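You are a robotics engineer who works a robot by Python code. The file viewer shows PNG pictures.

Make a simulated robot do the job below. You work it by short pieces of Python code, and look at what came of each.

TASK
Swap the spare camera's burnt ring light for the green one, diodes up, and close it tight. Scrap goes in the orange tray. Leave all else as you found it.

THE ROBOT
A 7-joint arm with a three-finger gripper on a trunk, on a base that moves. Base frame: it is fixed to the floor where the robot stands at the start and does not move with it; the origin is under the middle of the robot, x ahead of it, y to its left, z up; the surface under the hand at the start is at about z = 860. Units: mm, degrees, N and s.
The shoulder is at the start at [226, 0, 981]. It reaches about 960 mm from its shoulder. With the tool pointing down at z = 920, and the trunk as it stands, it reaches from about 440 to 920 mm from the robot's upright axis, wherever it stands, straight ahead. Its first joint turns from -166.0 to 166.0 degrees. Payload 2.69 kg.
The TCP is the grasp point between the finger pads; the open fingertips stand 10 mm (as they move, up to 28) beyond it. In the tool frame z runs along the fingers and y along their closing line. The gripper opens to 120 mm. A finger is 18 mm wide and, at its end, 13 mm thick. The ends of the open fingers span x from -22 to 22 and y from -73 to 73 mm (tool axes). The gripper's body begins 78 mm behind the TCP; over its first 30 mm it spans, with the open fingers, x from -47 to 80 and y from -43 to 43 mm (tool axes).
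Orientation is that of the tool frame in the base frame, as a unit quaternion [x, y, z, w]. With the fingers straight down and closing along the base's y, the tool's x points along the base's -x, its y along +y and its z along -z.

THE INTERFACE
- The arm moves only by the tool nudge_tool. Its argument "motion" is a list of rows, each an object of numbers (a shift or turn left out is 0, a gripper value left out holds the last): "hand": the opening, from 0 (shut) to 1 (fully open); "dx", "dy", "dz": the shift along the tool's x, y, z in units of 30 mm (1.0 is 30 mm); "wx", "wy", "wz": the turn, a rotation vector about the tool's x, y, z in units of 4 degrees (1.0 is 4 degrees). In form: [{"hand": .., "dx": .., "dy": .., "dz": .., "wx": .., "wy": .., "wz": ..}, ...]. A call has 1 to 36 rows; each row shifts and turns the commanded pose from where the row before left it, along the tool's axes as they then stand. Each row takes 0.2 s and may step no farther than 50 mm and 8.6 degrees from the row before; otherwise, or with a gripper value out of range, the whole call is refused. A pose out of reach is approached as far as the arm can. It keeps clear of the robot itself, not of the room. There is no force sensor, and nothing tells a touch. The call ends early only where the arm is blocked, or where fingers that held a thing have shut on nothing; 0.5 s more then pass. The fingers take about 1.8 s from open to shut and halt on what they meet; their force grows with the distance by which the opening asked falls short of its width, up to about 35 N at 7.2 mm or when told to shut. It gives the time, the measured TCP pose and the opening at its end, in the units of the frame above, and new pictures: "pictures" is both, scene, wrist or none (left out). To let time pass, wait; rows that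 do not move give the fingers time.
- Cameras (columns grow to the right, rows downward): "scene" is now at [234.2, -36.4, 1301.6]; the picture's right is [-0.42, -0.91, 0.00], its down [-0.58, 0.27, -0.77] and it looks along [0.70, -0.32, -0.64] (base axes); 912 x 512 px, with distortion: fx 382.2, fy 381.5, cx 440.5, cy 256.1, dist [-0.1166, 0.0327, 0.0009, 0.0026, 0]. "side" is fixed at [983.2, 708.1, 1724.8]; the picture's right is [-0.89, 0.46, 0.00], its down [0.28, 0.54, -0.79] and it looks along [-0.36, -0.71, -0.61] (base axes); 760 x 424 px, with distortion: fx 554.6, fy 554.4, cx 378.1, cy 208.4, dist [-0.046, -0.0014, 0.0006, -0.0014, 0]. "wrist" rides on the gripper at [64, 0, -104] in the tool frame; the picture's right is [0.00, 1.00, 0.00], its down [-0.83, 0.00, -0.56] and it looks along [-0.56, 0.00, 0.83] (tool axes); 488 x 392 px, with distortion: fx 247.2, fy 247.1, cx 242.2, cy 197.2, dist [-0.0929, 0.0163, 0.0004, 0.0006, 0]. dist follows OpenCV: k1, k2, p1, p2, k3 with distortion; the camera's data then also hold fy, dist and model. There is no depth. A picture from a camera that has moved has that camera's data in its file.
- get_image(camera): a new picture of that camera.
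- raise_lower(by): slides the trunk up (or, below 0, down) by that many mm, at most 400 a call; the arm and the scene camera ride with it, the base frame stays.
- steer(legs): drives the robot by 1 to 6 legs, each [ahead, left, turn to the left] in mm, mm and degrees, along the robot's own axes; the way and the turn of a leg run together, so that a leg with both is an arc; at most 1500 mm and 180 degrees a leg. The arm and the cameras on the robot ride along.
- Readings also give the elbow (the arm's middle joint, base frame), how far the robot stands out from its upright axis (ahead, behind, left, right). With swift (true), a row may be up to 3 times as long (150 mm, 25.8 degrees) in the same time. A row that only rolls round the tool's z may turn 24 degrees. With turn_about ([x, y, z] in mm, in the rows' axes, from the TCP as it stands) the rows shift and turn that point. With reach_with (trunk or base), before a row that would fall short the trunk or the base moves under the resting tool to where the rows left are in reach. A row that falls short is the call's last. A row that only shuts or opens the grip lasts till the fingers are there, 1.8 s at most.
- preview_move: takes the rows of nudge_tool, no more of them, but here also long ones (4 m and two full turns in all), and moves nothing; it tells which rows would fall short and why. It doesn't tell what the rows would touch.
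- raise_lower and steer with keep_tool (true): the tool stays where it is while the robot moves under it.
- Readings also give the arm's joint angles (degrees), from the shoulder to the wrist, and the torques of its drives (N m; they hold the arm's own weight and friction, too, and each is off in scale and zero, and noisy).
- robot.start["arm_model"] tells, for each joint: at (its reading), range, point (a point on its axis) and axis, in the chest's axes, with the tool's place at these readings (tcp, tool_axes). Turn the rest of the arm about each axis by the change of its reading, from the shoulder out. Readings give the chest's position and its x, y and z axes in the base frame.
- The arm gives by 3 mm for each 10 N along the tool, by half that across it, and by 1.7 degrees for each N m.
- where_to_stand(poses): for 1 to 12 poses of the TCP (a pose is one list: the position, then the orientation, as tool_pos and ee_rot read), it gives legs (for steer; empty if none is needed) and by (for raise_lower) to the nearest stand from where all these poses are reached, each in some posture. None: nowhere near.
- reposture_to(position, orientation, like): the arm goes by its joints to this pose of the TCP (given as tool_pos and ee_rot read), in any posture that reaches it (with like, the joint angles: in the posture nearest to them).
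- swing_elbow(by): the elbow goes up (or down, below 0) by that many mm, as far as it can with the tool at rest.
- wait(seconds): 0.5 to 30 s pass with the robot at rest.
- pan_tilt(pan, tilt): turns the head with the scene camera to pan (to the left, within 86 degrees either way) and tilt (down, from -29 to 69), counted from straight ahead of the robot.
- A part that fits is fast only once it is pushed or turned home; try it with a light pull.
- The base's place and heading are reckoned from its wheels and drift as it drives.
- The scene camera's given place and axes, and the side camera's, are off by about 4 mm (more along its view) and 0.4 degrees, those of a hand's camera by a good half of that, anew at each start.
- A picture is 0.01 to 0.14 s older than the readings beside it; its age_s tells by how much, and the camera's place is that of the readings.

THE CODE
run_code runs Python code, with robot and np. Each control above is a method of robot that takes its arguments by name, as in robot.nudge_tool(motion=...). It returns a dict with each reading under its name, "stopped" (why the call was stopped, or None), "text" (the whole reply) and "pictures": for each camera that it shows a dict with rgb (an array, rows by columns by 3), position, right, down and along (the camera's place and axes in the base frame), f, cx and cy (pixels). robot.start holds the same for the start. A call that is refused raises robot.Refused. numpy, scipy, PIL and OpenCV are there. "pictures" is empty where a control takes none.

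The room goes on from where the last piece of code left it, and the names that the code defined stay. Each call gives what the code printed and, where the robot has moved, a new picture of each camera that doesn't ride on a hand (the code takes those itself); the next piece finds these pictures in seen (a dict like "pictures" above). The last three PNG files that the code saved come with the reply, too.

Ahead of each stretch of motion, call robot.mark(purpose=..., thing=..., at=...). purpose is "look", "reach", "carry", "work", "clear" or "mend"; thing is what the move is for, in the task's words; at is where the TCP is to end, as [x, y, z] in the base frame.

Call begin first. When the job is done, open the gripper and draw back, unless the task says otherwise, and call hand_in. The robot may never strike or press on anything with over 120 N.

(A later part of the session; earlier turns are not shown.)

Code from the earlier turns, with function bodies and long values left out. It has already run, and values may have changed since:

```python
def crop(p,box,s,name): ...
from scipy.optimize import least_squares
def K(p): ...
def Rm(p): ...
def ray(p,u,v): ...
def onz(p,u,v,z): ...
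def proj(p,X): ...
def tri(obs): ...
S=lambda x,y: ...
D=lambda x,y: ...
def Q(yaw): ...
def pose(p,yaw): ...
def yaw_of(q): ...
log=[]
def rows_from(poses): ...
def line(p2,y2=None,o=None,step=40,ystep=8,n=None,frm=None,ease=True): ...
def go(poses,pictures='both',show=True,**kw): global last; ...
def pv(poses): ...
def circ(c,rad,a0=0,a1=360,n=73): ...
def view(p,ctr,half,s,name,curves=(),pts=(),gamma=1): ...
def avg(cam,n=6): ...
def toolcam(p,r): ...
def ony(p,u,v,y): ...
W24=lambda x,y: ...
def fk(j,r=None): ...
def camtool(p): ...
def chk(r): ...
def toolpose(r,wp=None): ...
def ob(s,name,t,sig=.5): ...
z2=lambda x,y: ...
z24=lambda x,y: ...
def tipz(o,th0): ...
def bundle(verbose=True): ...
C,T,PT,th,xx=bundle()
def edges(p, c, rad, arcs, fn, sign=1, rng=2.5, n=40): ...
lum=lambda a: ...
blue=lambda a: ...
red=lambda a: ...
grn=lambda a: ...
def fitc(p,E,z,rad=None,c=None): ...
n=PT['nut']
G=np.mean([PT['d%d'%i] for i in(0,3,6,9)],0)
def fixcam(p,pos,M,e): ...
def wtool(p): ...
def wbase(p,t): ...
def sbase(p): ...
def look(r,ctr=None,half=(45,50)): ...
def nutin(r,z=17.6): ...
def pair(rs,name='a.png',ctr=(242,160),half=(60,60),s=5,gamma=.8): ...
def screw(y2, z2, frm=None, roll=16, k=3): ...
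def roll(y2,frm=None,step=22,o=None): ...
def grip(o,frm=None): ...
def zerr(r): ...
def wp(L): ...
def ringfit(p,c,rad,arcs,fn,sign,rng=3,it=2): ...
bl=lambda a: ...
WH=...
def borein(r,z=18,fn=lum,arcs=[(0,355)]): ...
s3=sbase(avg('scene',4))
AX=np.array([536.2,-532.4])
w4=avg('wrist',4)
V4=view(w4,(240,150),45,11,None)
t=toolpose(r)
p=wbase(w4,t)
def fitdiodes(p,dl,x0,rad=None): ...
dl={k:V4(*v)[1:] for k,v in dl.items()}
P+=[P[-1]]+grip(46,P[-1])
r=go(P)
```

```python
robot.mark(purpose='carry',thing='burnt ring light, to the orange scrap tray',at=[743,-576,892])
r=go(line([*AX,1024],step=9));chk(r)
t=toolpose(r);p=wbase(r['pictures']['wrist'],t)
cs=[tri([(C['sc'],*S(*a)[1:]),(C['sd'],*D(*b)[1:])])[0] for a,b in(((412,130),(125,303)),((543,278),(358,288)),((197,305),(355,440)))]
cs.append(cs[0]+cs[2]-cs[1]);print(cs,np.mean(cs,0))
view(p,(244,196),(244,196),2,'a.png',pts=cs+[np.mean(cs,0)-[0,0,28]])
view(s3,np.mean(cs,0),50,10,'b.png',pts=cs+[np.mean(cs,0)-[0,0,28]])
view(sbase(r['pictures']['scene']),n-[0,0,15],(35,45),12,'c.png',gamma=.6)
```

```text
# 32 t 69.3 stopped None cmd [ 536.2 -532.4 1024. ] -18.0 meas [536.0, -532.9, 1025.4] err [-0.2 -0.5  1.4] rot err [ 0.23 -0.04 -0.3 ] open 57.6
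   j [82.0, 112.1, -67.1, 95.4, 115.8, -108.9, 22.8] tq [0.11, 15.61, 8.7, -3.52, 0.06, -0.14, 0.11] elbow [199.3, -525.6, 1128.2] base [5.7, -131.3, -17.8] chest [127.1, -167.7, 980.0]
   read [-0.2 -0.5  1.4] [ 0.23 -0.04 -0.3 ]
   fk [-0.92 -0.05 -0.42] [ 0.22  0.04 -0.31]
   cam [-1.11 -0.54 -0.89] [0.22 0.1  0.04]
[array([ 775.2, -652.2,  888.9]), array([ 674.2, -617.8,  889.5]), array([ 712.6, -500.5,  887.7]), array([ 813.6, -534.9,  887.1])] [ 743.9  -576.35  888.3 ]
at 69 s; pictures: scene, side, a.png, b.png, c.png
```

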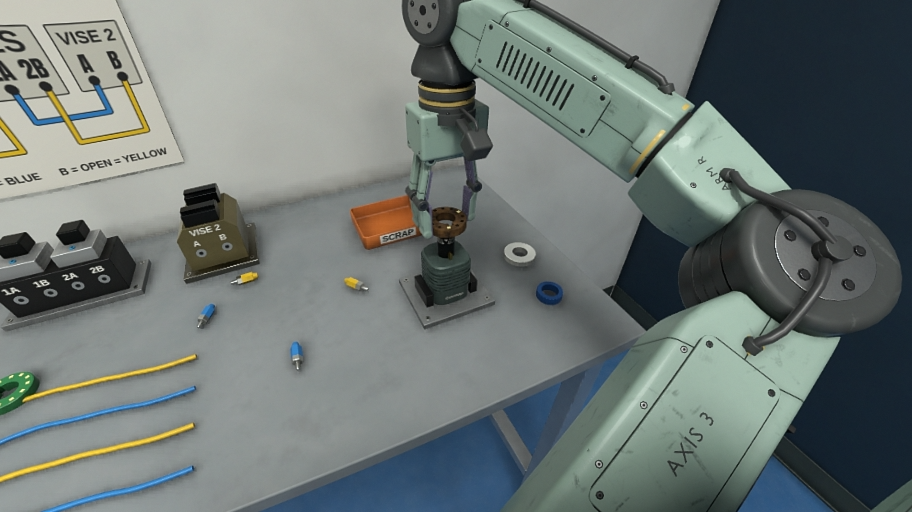

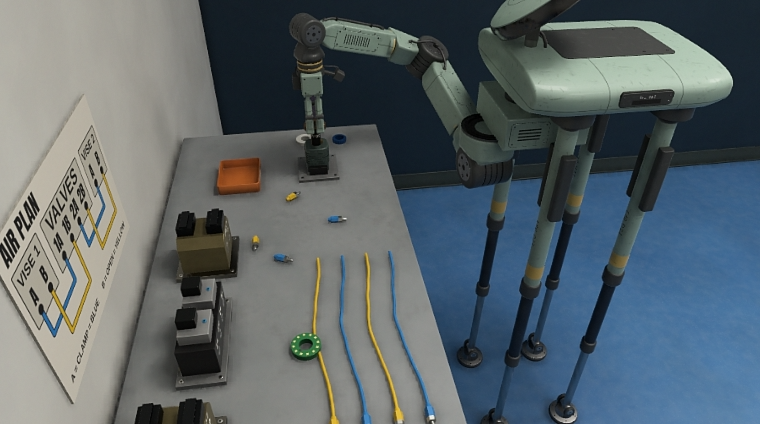

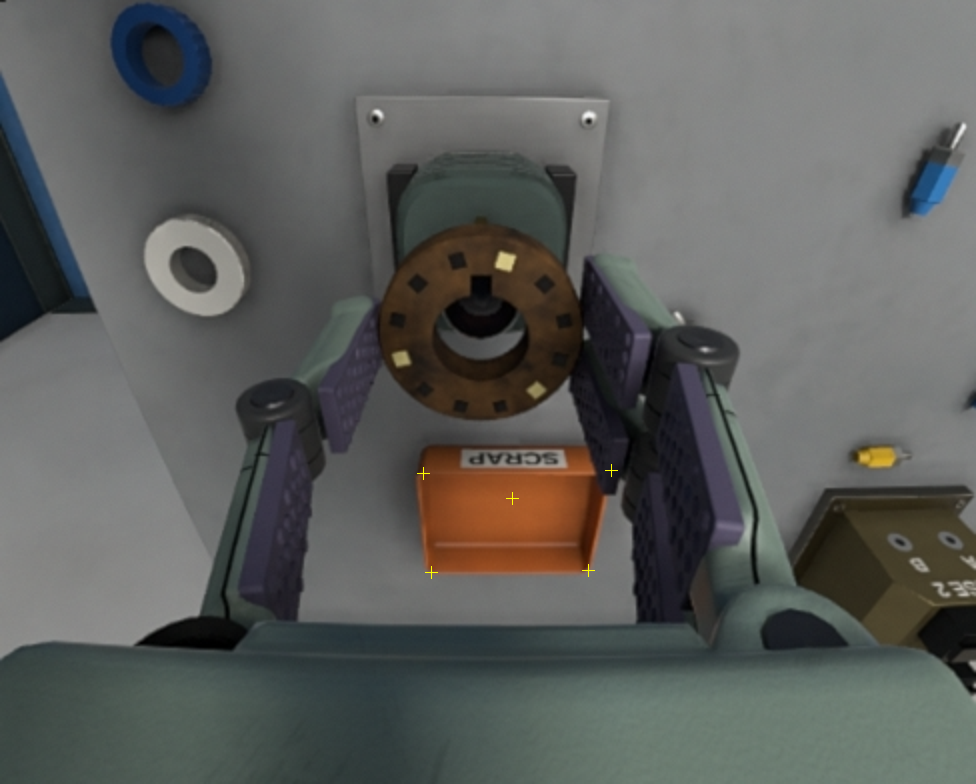

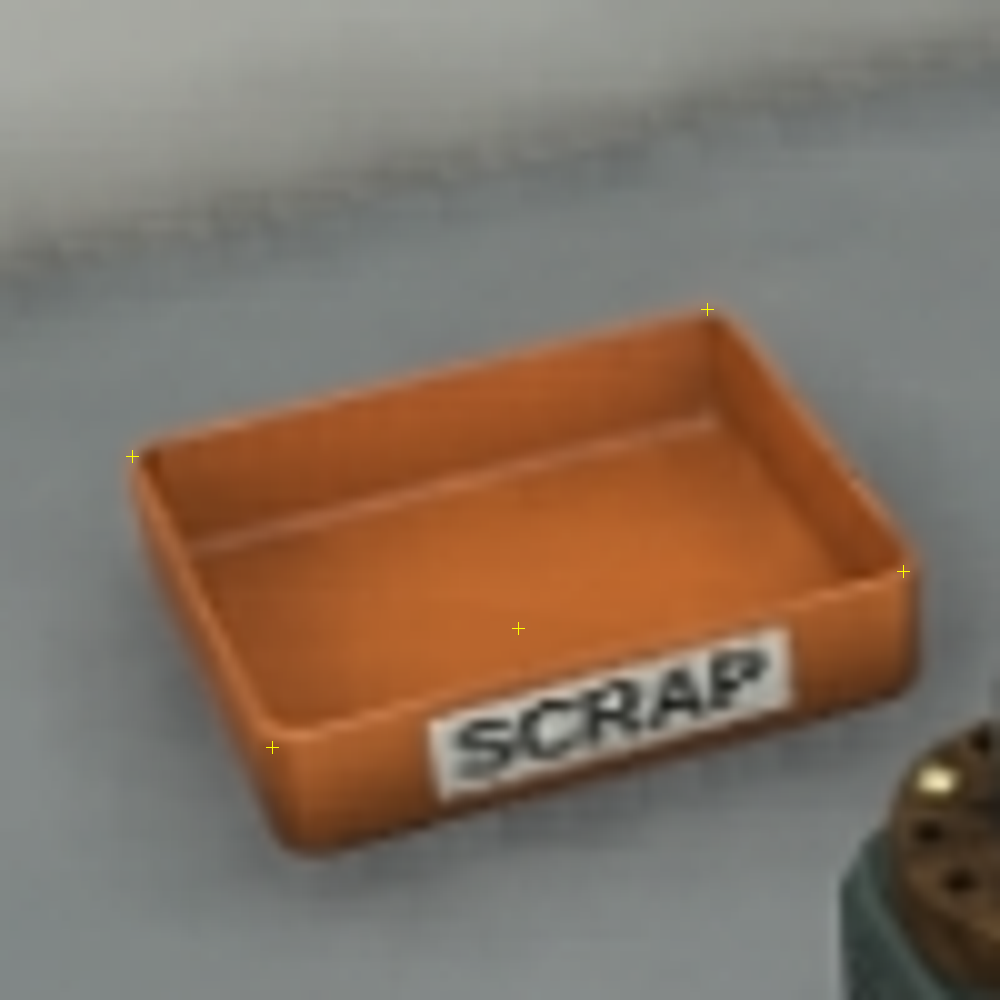

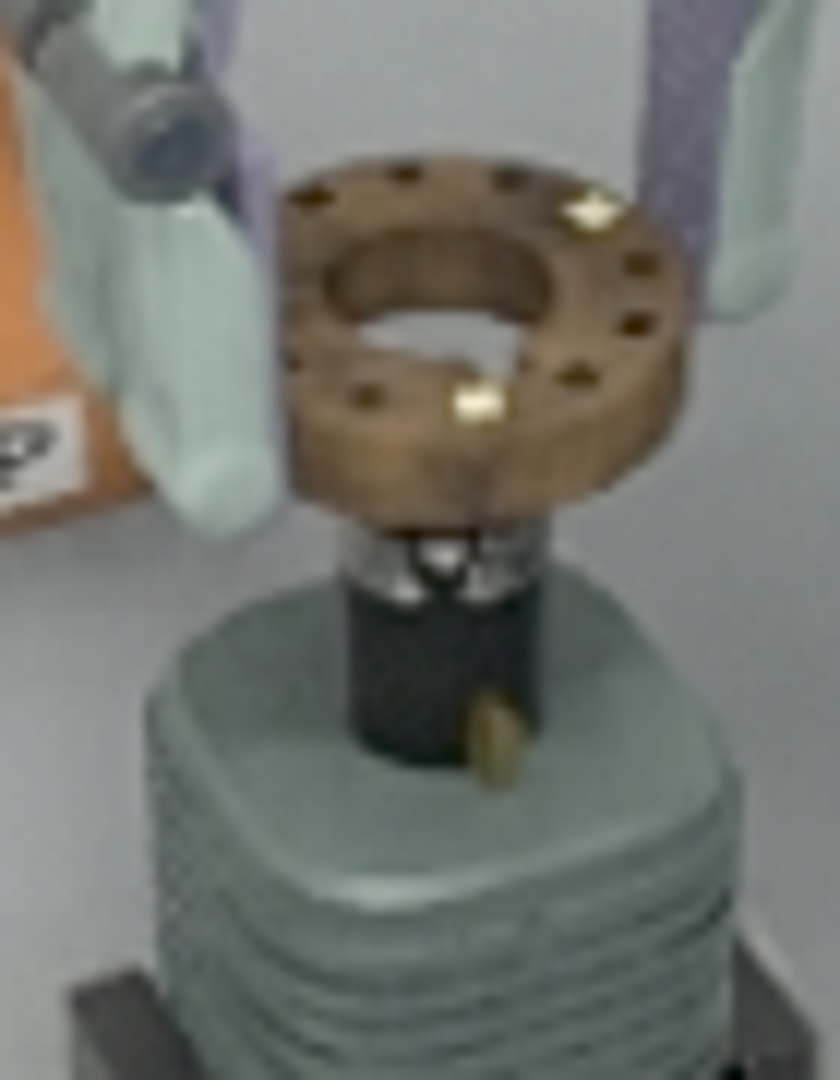

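```python
TR=np.array([743.,-577.])
P=wp([(543,-534,1030,-18),(570,-540,1034,-18),(610,-548,1032,-18),(652,-557,1022,-18),(692,-566,1004,-18),(724,-573,978,-18),(740,-576.4,952,-18),(*TR,935,-18)])
pv(P);r=go(P);chk(r)
sdn=robot.get_image(camera='side')['pictures']['side']
view(sdn,(300,120),(120,90),5,'a.png');view(r['pictures']['wrist'],(244,196),(244,196),2,'b.png')
```

```text
every row is in reach
# 33 t 71.5 stopped None cmd [ 743. -577.  935.] -18.0 meas [741.5, -577.1, 935.7] err [-1.5 -0.1  0.7] rot err [ 0.11 -0.02 -0.3 ] open 57.6
   j [47.1, 106.4, -85.6, 55.0, 101.3, -103.0, 10.3] tq [-0.47, 23.05, 8.63, -1.82, 0.06, -0.13, 0.07] elbow [402.0, -494.8, 1083.2] base [5.7, -131.3, -17.8] chest [127.1, -167.8, 979.9]
   read [-1.5 -0.1  0.7] [ 0.11 -0.02 -0.3 ]
   fk [-2.19 -1.24  0.21] [ 0.15  0.15 -0.32]
   cam [-1.98 -0.6   1.43] [ 0.23  0.18 -0.05]
at 72 s; pictures: scene, side, a.png, b.png
```

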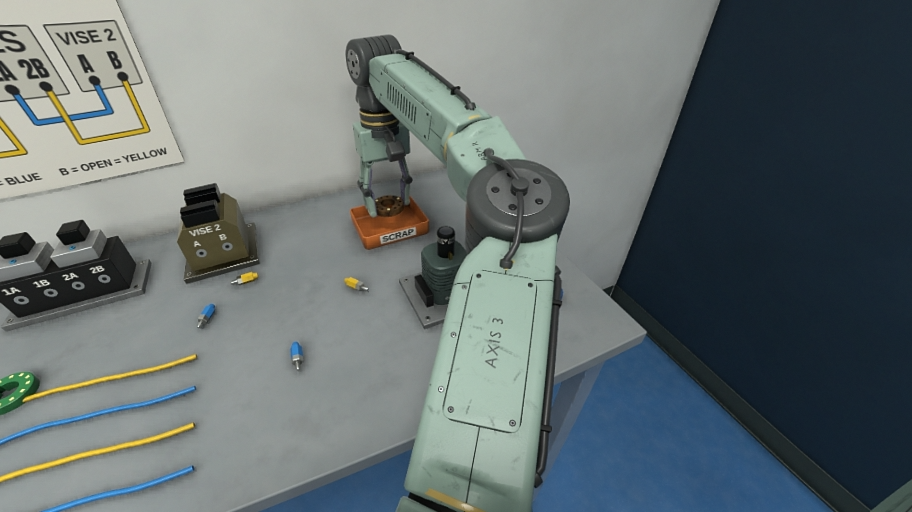

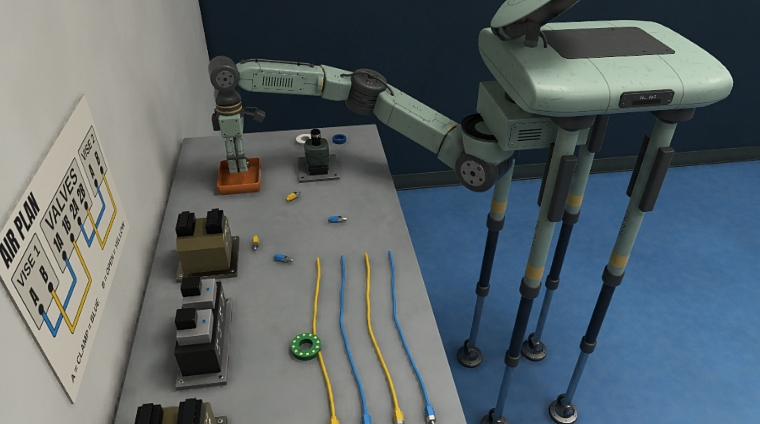

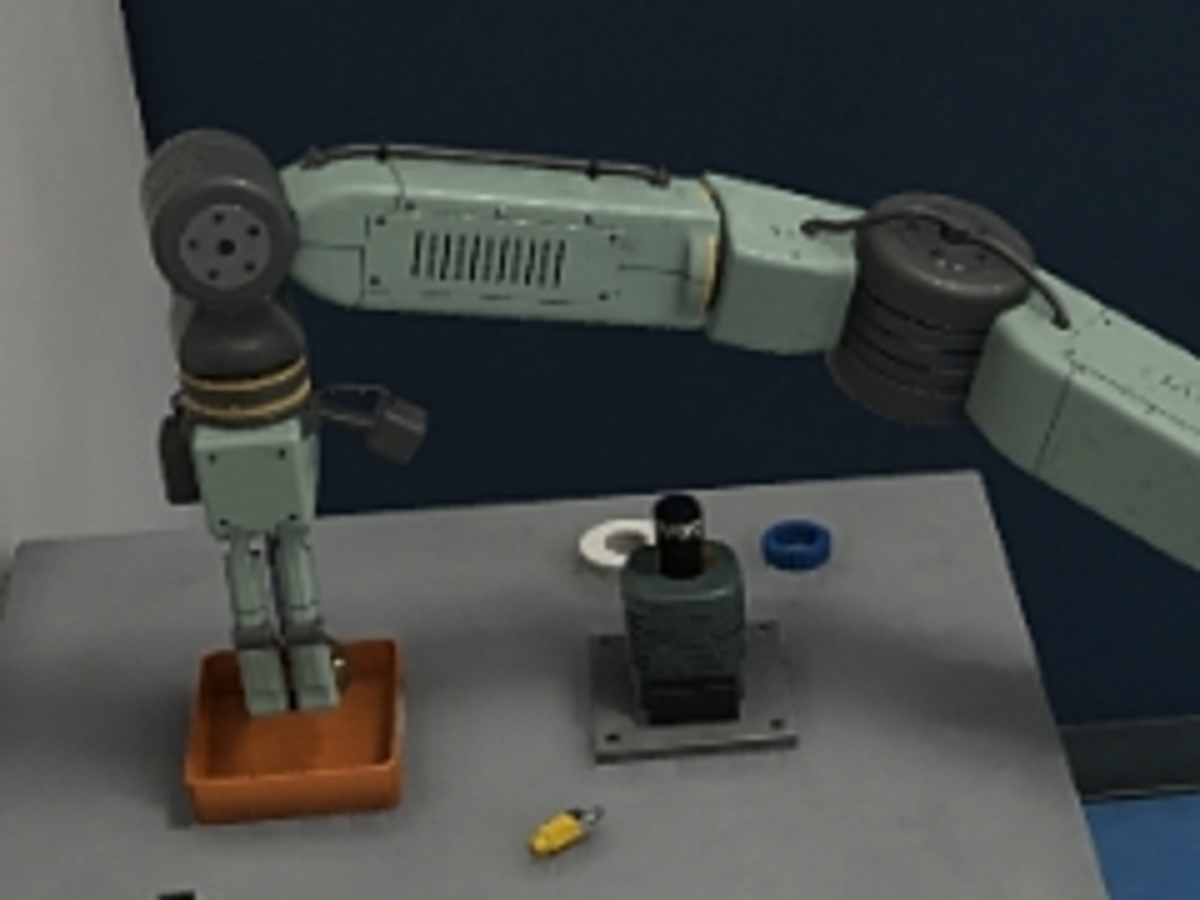

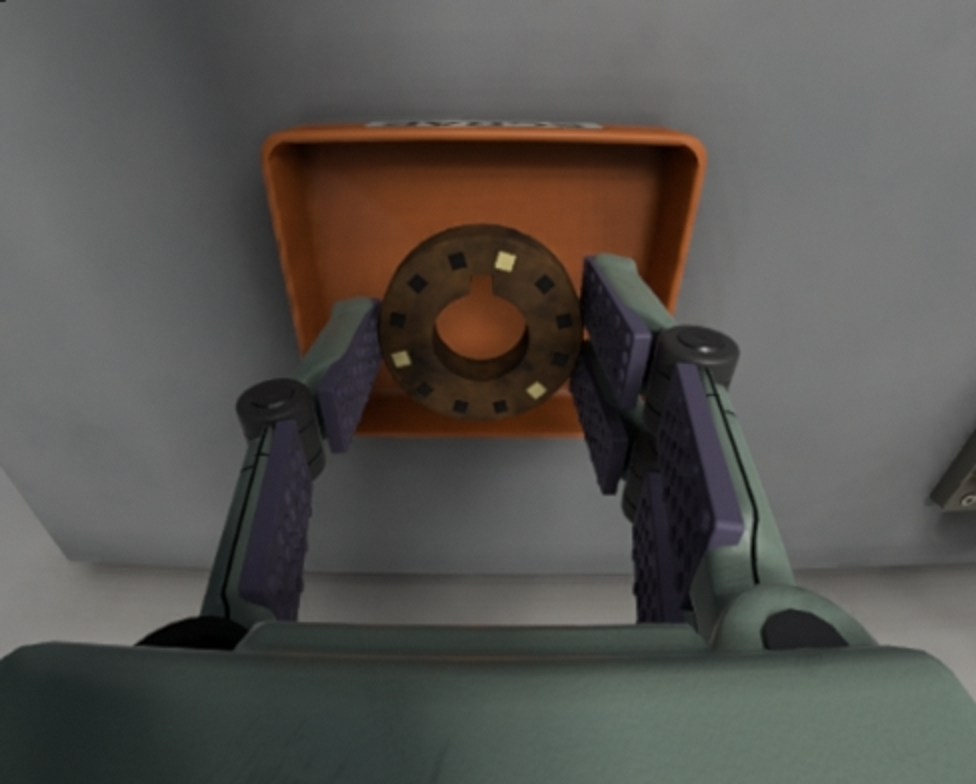

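```python
P=wp([(*TR,922,-18),(*TR,906,-18),(*TR,897,-18),(*TR,894,-18),(*TR,892,-18)])
r=go(P);chk(r)
view(r['pictures']['wrist'],(244,196),(244,196),2,'b.png')
# the hose's course near the green ring, from the first pictures
for nm in('sd','sc','wr'):
    p=C[nm];a=p['rgb'].astype(float);m=(a[...,0]>120)&(a[...,0]-a[...,2]>70)&(a[...,0]>a[...,1])
    vs,us=np.nonzero(m);X=np.array([onz(p,u,v,863.5) for u,v in zip(us,vs)])-G
    nn=X[:,:2]@[.95,-.311];tt=X[:,:2]@[.311,.95]
    print(nm,[(t_,round(nn[(abs(tt-t_)<4)&(abs(nn+20)<20)].mean(),1)) for t_ in(-60,-45,-30,30,45,60)])
```

```text
# 34 t 72.7 stopped None cmd [ 743. -577.  892.] -18.0 meas [741.7, -579.3, 894.1] err [-1.3 -2.3  2.1] rot err [ 0.23 -0.04 -0.3 ] open 57.6
   j [48.8, 102.7, -85.9, 59.2, 99.1, -100.1, 12.1] tq [-0.31, 20.66, 7.01, -1.54, -0.07, -0.22, 0.0] elbow [394.9, -505.8, 1060.9] base [5.7, -131.3, -17.8] chest [126.9, -167.6, 980.1]
   read [-1.3 -2.3  2.1] [ 0.23 -0.04 -0.3 ]
   fk [-2.27 -1.3   1.93] [ 0.17  0.14 -0.28]
   cam [-1.64 -3.26  2.72] [ 0.25  0.09 -0.13]
sd [(-60, np.float64(-20.1)), (-45, np.float64(-19.0)), (-30, np.float64(-19.2)), (30, np.float64(-27.0)), (45, np.float64(-28.6)), (60, np.float64(-31.2))]
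sc [(-60, np.float64(-19.8)), (-45, np.float64(-17.7)), (-30, np.float64(-18.3)), (30, np.float64(-25.6)), (45, np.float64(-27.3)), (60, np.float64(-29.7))]
wr [(-60, np.float64(-19.4)), (-45, np.float64(-17.8)), (-30, np.float64(-17.4)), (30, np.float64(-25.4)), (45, np.float64(-27.5)), (60, np.float64(-29.5))]
at 73 s; pictures: scene, side, b.png
```

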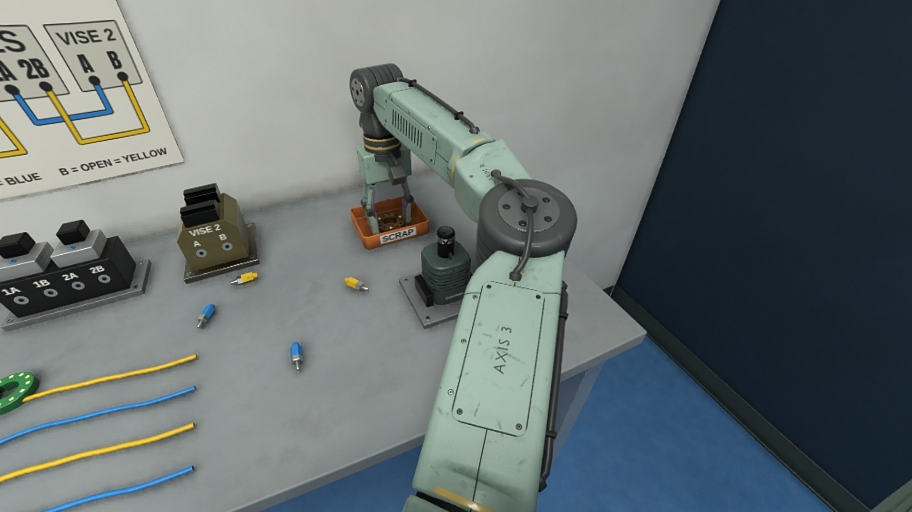

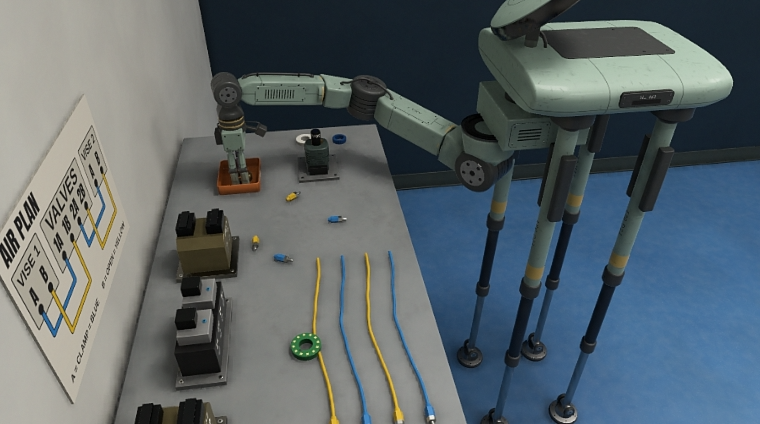

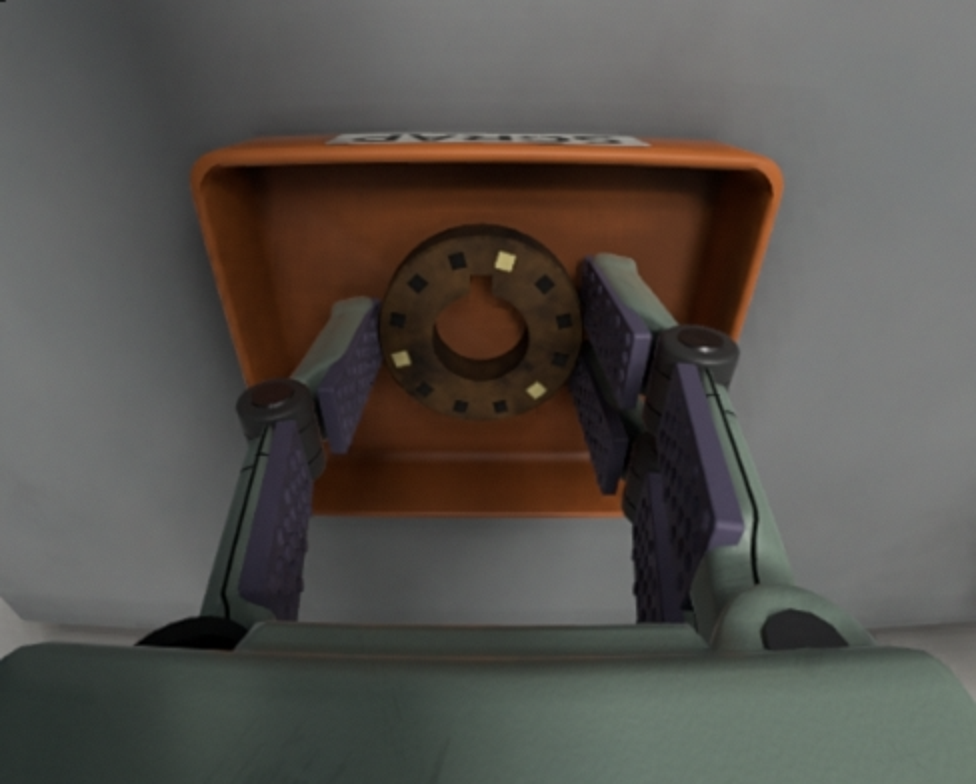

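```python
robot.mark(purpose='clear',thing='burnt ring light in the orange tray',at=[*TR,930])
r=go(grip(70)+wp([(*TR,901,-18),(*TR,926,-18)]));chk(r)
view(r['pictures']['wrist'],(244,196),(244,196),2,'c.png')
robot.mark(purpose='reach',thing='green ring light',at=[793,40,888])
Nv=np.array([.9505,-.3107]);Tv=np.array([.3107,.9505])
GR=G[:2]+[1.3,.5];gn,gt=GR@Nv,GR@Tv
L=[(880,-310,958),(860,-280,985),(835,-240,998),(812,-197,1000),(793,-152,1000),(778,-105,1000),(766,-57,1000),(757,-9,1000),(750,40,1000),(745,89,999),(742,138,995),(gn,186,985),(gn,230,970),(gn,265,950),(gn,gt-2,932),(gn,gt,920)]
P=[(np.r_[a*Nv+b*Tv,z],-18-3.5*(i+1)/len(L),None) for i,(a,b,z) in enumerate(L)]
pv(P);r=go(P);chk(r)
w5=avg('wrist',3);V5=view(w5,(242,160),(120,100),5,'a.png',gamma=.8)
sdn=robot.get_image(camera='side')['pictures']['side'];view(sdn,(306,335),50,10,'b.png')
```

```text
# 35 t 74.2 stopped None cmd [ 743. -577.  926.] -18.0 meas [742.0, -579.2, 925.9] err [-1.  -2.2 -0.1] rot err [ 0.23 -0.04 -0.3 ] open 70.2
   j [47.8, 105.7, -86.0, 56.3, 101.3, -102.0, 10.8] tq [-0.45, 22.66, 8.19, -1.9, -0.03, -0.13, 0.05] elbow [400.7, -498.9, 1080.3] base [5.7, -131.3, -17.8] chest [128.5, -167.8, 980.9]
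   read [-1.  -2.2 -0.1] [ 0.23 -0.04 -0.3 ]
   fk [-1.65 -1.9  -0.12] [ 0.25  0.09 -0.38]
   cam [-0.78 -1.49 -0.32] [0.21 0.14 0.01]
every row is in reach
# 36 t 77.9 stopped None cmd [793.17  39.64 920.  ] -21.5 meas [793.2, 39.3, 918.7] err [ 0.03 -0.34 -1.3 ] rot err [ 0.25  0.07 -0.06] open 70.2
   j [-5.8, 109.6, -91.1, 66.3, 108.7, -96.7, 76.6] tq [0.1, 21.87, 9.18, -2.38, 0.02, 0.07, 0.08] elbow [564.2, -234.9, 1099.3] base [5.7, -131.3, -17.8] chest [128.4, -167.7, 981.2]
   read [ 0.03 -0.34 -1.3 ] [ 0.25  0.07 -0.06]
   fk [-0.03 -0.05 -0.51] [0.21 0.15 0.1 ]
   cam [-0.15 -0.35 -0.43] [0.3  0.3  0.29]
at 78 s; pictures: scene, side, c.png, a.png, b.png
```

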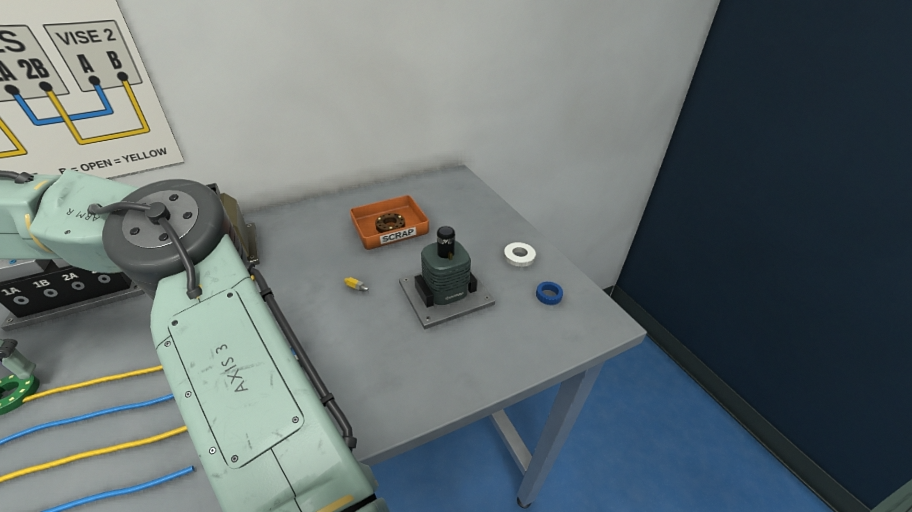

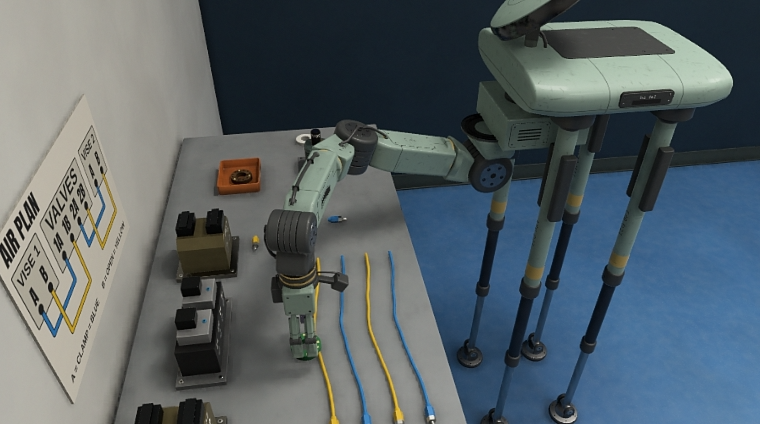

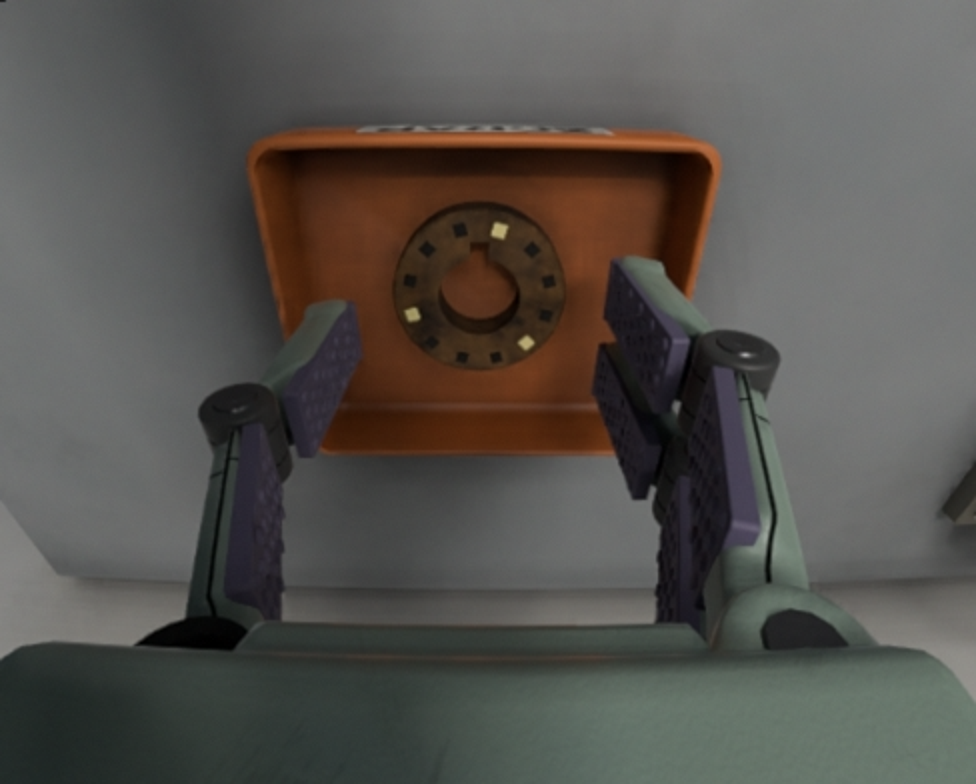

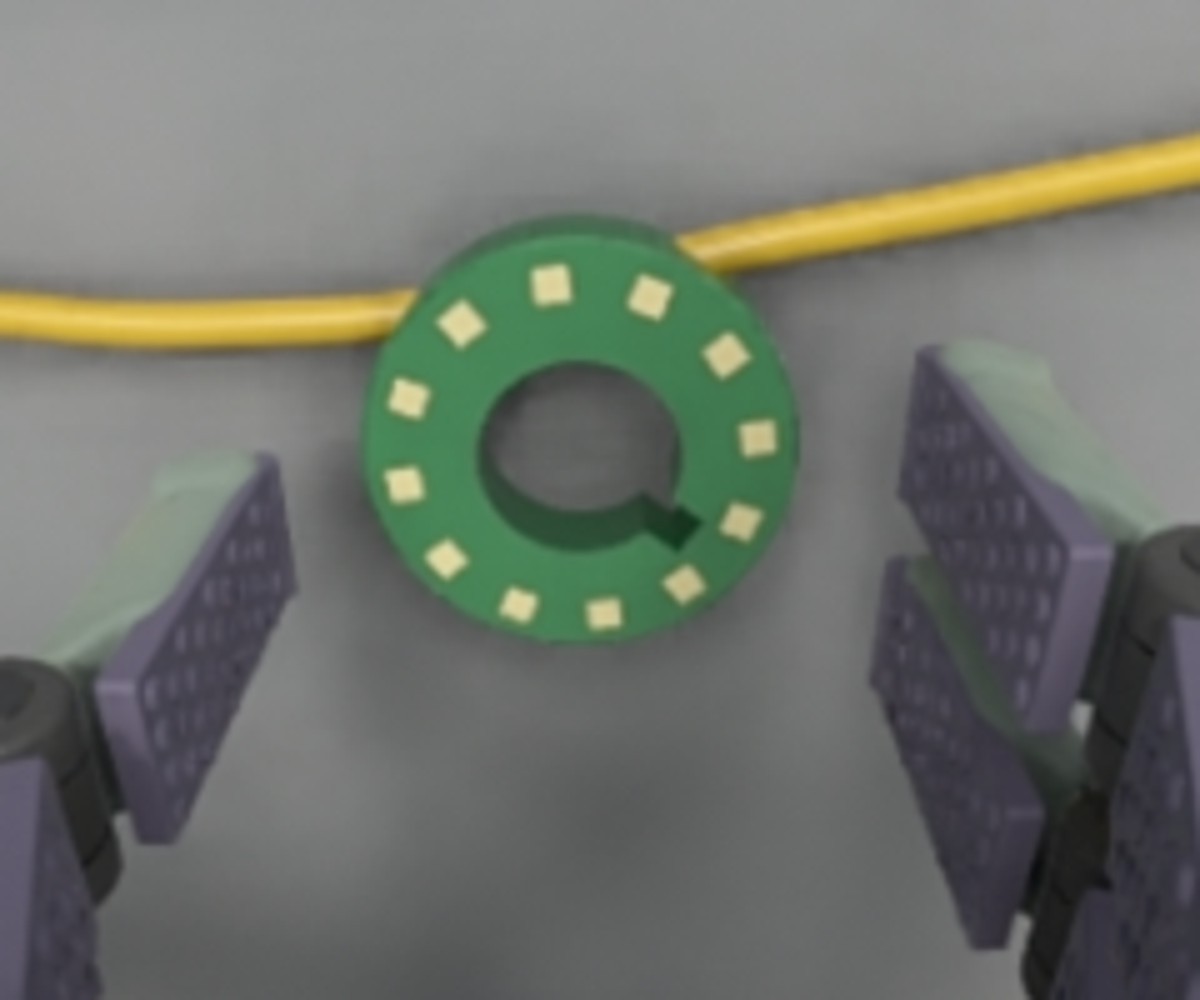

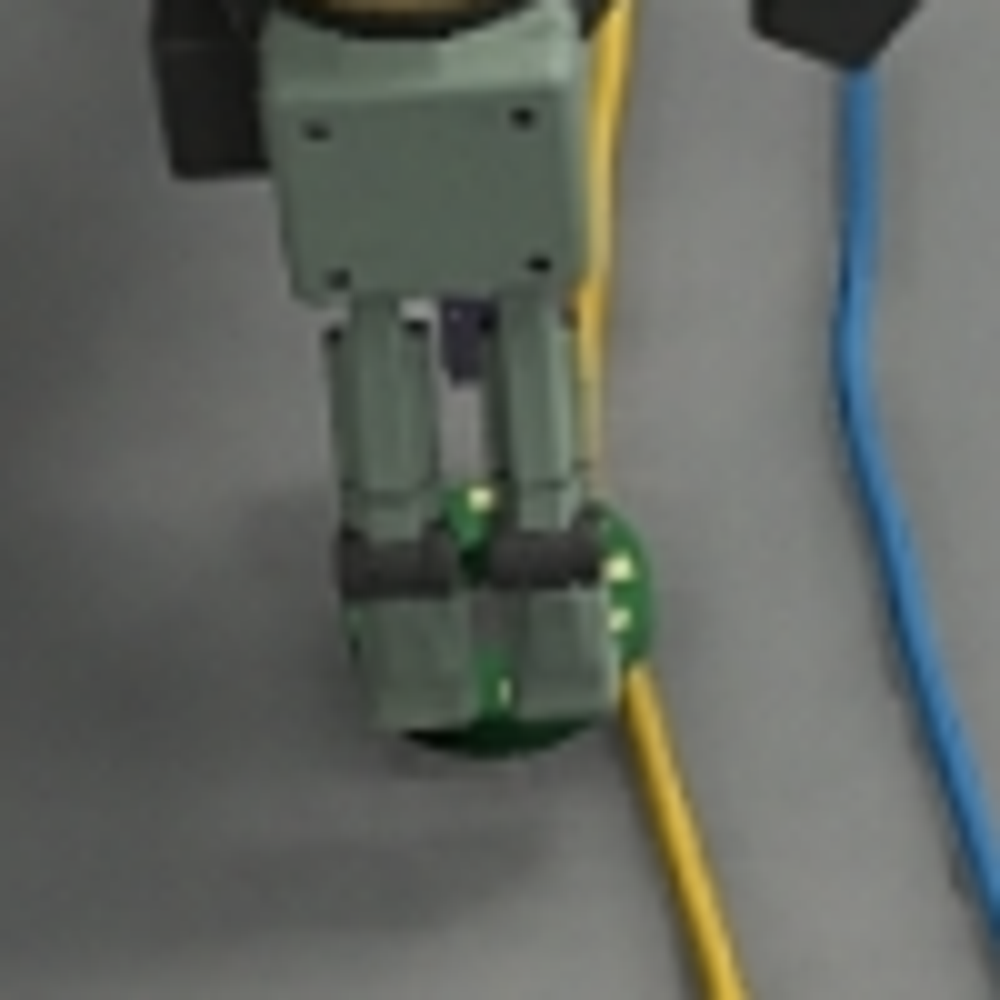

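```python
from scipy import ndimage as ndi
def diodes(p,x0,sgn=1,skip=()):
    # centroids of the lit diodes near a guess (x, y, z, notch angle); sgn -1 in tool axes
    a=np.asarray(p['rgb'],float)[...,0];out={}
    for k in range(15,360,30):
        if k in skip: continue
        an=np.radians(x0[3]+sgn*k);u,v=proj(p,[x0[0]+23.4*np.cos(an),x0[1]+23.4*np.sin(an),x0[2]])[0]
        for it in range(3):
            V_,U_=np.mgrid[int(v)-9:int(v)+11,int(u)-9:int(u)+11];m=np.hypot(U_-u,V_-v)<7.5
            w_=a[V_,U_];lo,hi=np.percentile(w_[m],[25,92]);w_=np.clip((w_-lo)/(hi-lo)*2-.5,0,1)*m
            u,v=(w_*U_).sum()/w_.sum(),(w_*V_).sum()/w_.sum()
        out[sgn*k]=(u,v)
    return out
t=toolpose(r);p=wbase(w5,t)
d=diodes(p,[792,38,872,32]);print(t[0],fitdiodes(p,d,[792,38,872,32],23.4),fitdiodes(p,d,[792,38,872.3,32]))
a=p['rgb'];m=(a[...,0]>120)&(a[...,0]-a[...,2]>90)&(a[...,0]>a[...,1]+10)
vs,us=np.nonzero(m);X=np.array([onz(p,u,v,863) for u,v in zip(us,vs)]);g=fitdiodes(p,d,[792,38,872,32],23.4)[0]
Xt=Q(-21.5).inv().apply(X-g[:3])
for y in(-50,-40,-30,30,40,50):
    s=Xt[(abs(Xt[:,1]-y)<2)&(abs(Xt[:,0]-20)<20)];print(y,s[:,0].min(),s[:,0].max())
```

```text
[793.12  39.43 919.29] (array([793.88,  37.65, 872.67,  31.84,  23.5 ]), np.float64(0.02819335112288357)) (array([ 794.03,   37.59, 9128.71,   31.84,   23.46]), np.float64(0.0281928378307299))
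-50 12.954881153339352 17.732158135627277
-40 12.867698311805325 18.27236232028011
-30 13.478489534423023 18.829293494060096
30 24.89139451496264 30.578982502970415
40 26.975359135365895 32.62797361541653
50 29.08982621855379 34.711756720944386
at 78 s; pictures: none, as the robot has not moved
```

```python
GR=np.array([794.2,37.7])
P=wp([(*GR,910,-21.5),(*GR,898,-21.5),(*GR,891,-21.5),(*GR,889,-21.5)]);P+=[P[-1]]+grip(46,P[-1])
r=go(P);chk(r)
def greenin(r,x0=[0,0,16.5,126.7],skip=()):
    p=wtool(r['pictures']['wrist'] if 'pictures' in r else r);return fitdiodes(p,diodes(p,x0,-1,skip),x0,23.4)
print(greenin(r))
if 52<r['opening']<60:
    robot.mark(purpose='carry',thing='green ring light, diodes up, onto the spare camera',at=[*AX,973])
    r=go(wp([(*GR,894,-21.5),(*GR,904,-21.5),(*GR,915,-21.5)]));chk(r);print(greenin(r))
view(r['pictures']['wrist'],(242,160),(120,100),5,'a.png',gamma=.8)
```

```text
# 37 t 79.8 stopped None cmd [794.2  37.7 889. ] -21.5 meas [794.4, 37.1, 889.6] err [ 0.2 -0.6  0.6] rot err [ 0.25  0.07 -0.06] open 57.5
   j [-4.8, 107.1, -91.7, 68.5, 106.8, -94.6, 77.4] tq [-0.18, 21.83, 9.04, -2.3, 0.07, -0.04, 0.08] elbow [565.5, -241.6, 1085.8] base [5.7, -131.3, -17.8] chest [128.4, -167.7, 981.2]
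   read [ 0.2 -0.6  0.6] [ 0.25  0.07 -0.06]
   fk [ 0.98 -1.08  0.86] [0.2  0.17 0.  ]
   cam [ 1.15 -1.33  1.01] [0.24 0.28 0.27]
(array([  1.49,   0.  ,  17.4 , 126.59,  23.5 ]), np.float64(0.05457087391521457))
# 38 t 80.9 stopped None cmd [794.2  37.7 915. ] -21.5 meas [794.5, 36.3, 915.9] err [ 0.3 -1.4  0.9] rot err [ 0.25  0.07 -0.06] open 57.5
   j [-5.4, 109.5, -91.5, 66.5, 108.8, -96.2, 76.3] tq [-0.09, 21.45, 8.68, -2.88, -0.04, -0.17, 0.07] elbow [562.9, -238.5, 1100.8] base [5.7, -131.3, -17.8] chest [128.5, -167.8, 981.0]
   read [ 0.3 -1.4  0.9] [ 0.25  0.07 -0.06]
   fk [ 0.92 -1.43  0.66] [0.27 0.14 0.07]
   cam [ 0.03 -1.96  0.54] [0.41 0.28 0.24]
(array([  1.49,   0.  ,  17.42, 126.59,  23.5 ]), np.float64(0.05799767078162018))
at 81 s; pictures: scene, side, a.png
```

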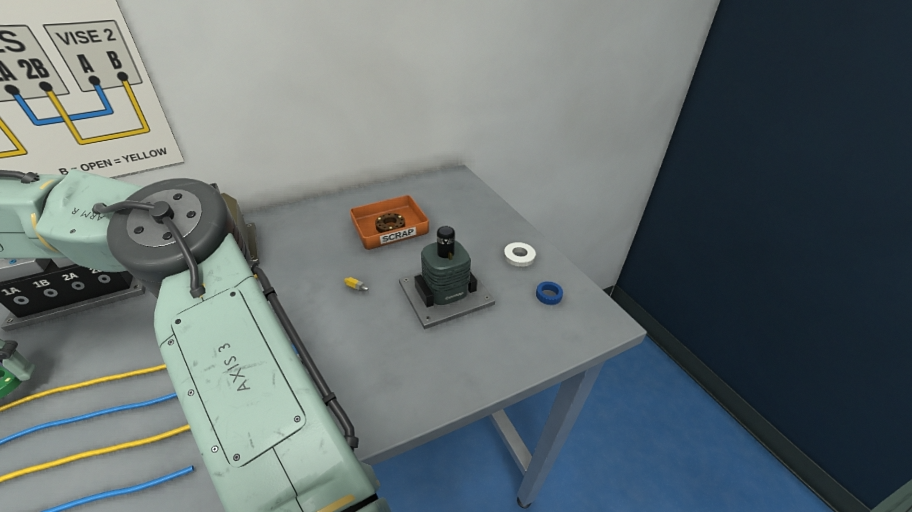

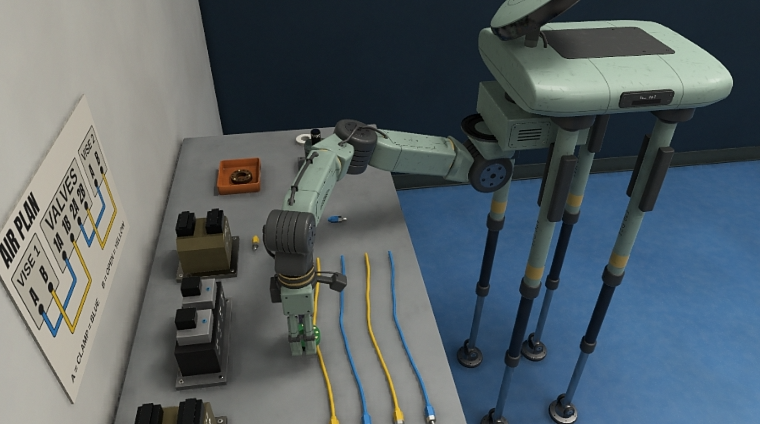

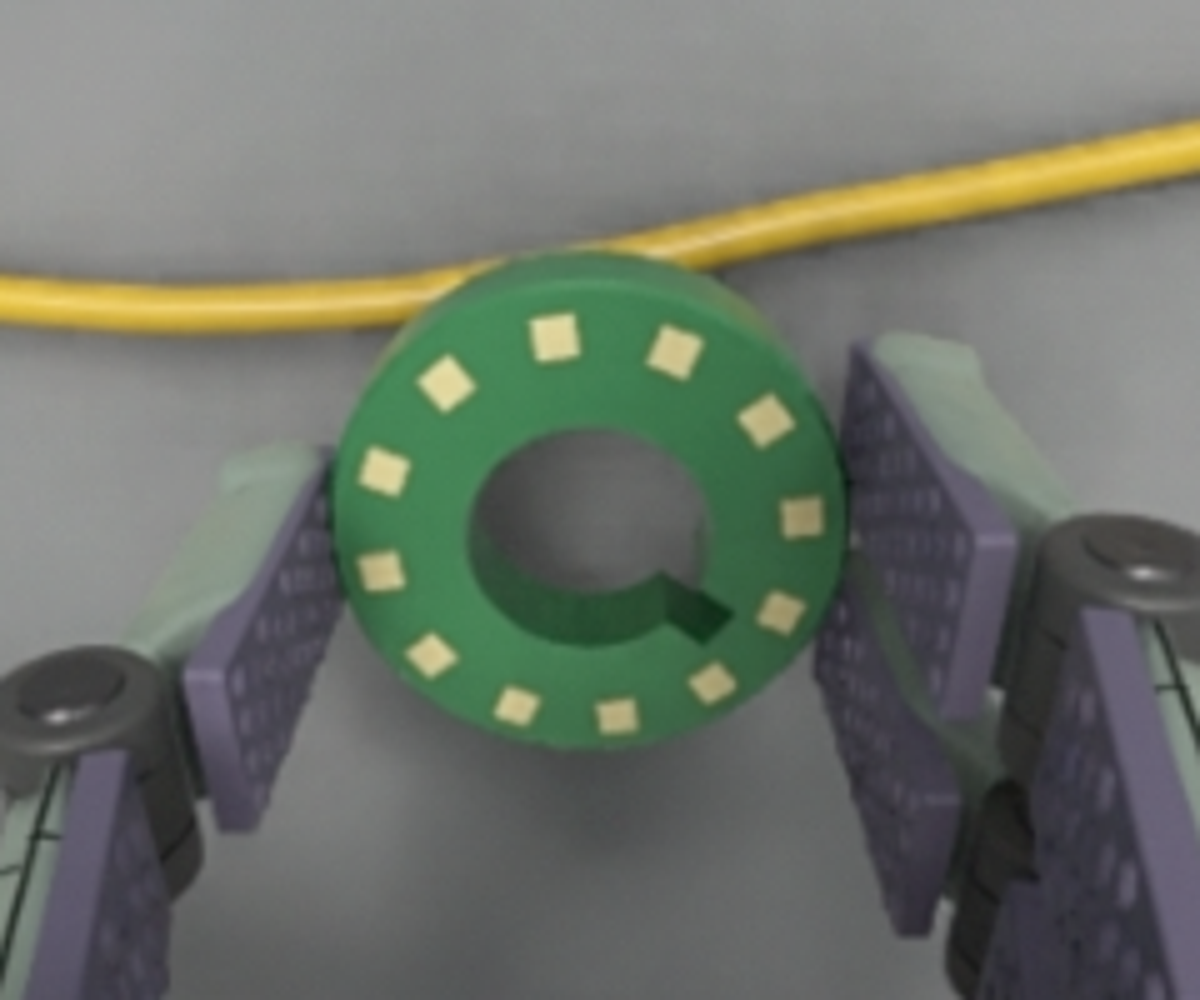

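```python
GA=np.array([535.8,-530.8]);GY=108.1
from scipy.interpolate import PchipInterpolator
def arc(p0,p1,zs,y0,y1,n,o=None):
    u=np.arange(1,n+1)/n;s=u*u*(3-2*u);z=PchipInterpolator(*zip(*zs))(u)
    return [(np.r_[np.array(p0[:2])+(np.array(p1[:2])-p0[:2])*a,zz],y0+(y1-y0)*b,o) for a,b,zz in zip(s,u,z)]
P=arc(GR,GA,[(0,915),(.15,975),(.4,1025),(.7,1038),(.9,1034),(1,1026)],-21.5,GY,20)+wp([(*GA,1019,GY),(*GA,1015,GY)])
pv(P);r=go(P);chk(r);print(greenin(r));look(r)
pair([r],'c.png',half=(45,45),ctr=(240,160),s=11,gamma=.5)
```

```text
every row is in reach
# 39 t 85.7 stopped None cmd [ 535.8 -530.8 1015. ] 108.1 meas [533.1, -531.7, 1017.8] err [-2.7 -0.9  2.8] rot err [-0.   -0.   -0.28] open 57.5
   j [82.0, 110.2, -66.2, 96.9, 114.4, -109.6, -102.2] tq [-0.18, 15.24, 9.24, -3.21, -0.06, -0.14, 0.14] elbow [196.7, -530.9, 1117.8] base [5.7, -131.3, -17.8] chest [128.4, -167.7, 981.0]
   read [-2.7 -0.9  2.8] [-0.   -0.   -0.28]
   fk [-1.54 -0.11  2.32] [ 0.07  0.06 -0.26]
   cam [-1.1   0.6   0.72] [-0.07 -0.01  0.03]
(array([  1.26,  -0.08,  17.55, 126.66,  23.5 ]), np.float64(0.18523107173971098))
at 86 s; pictures: scene, side, a.png, b.png, c.png
```

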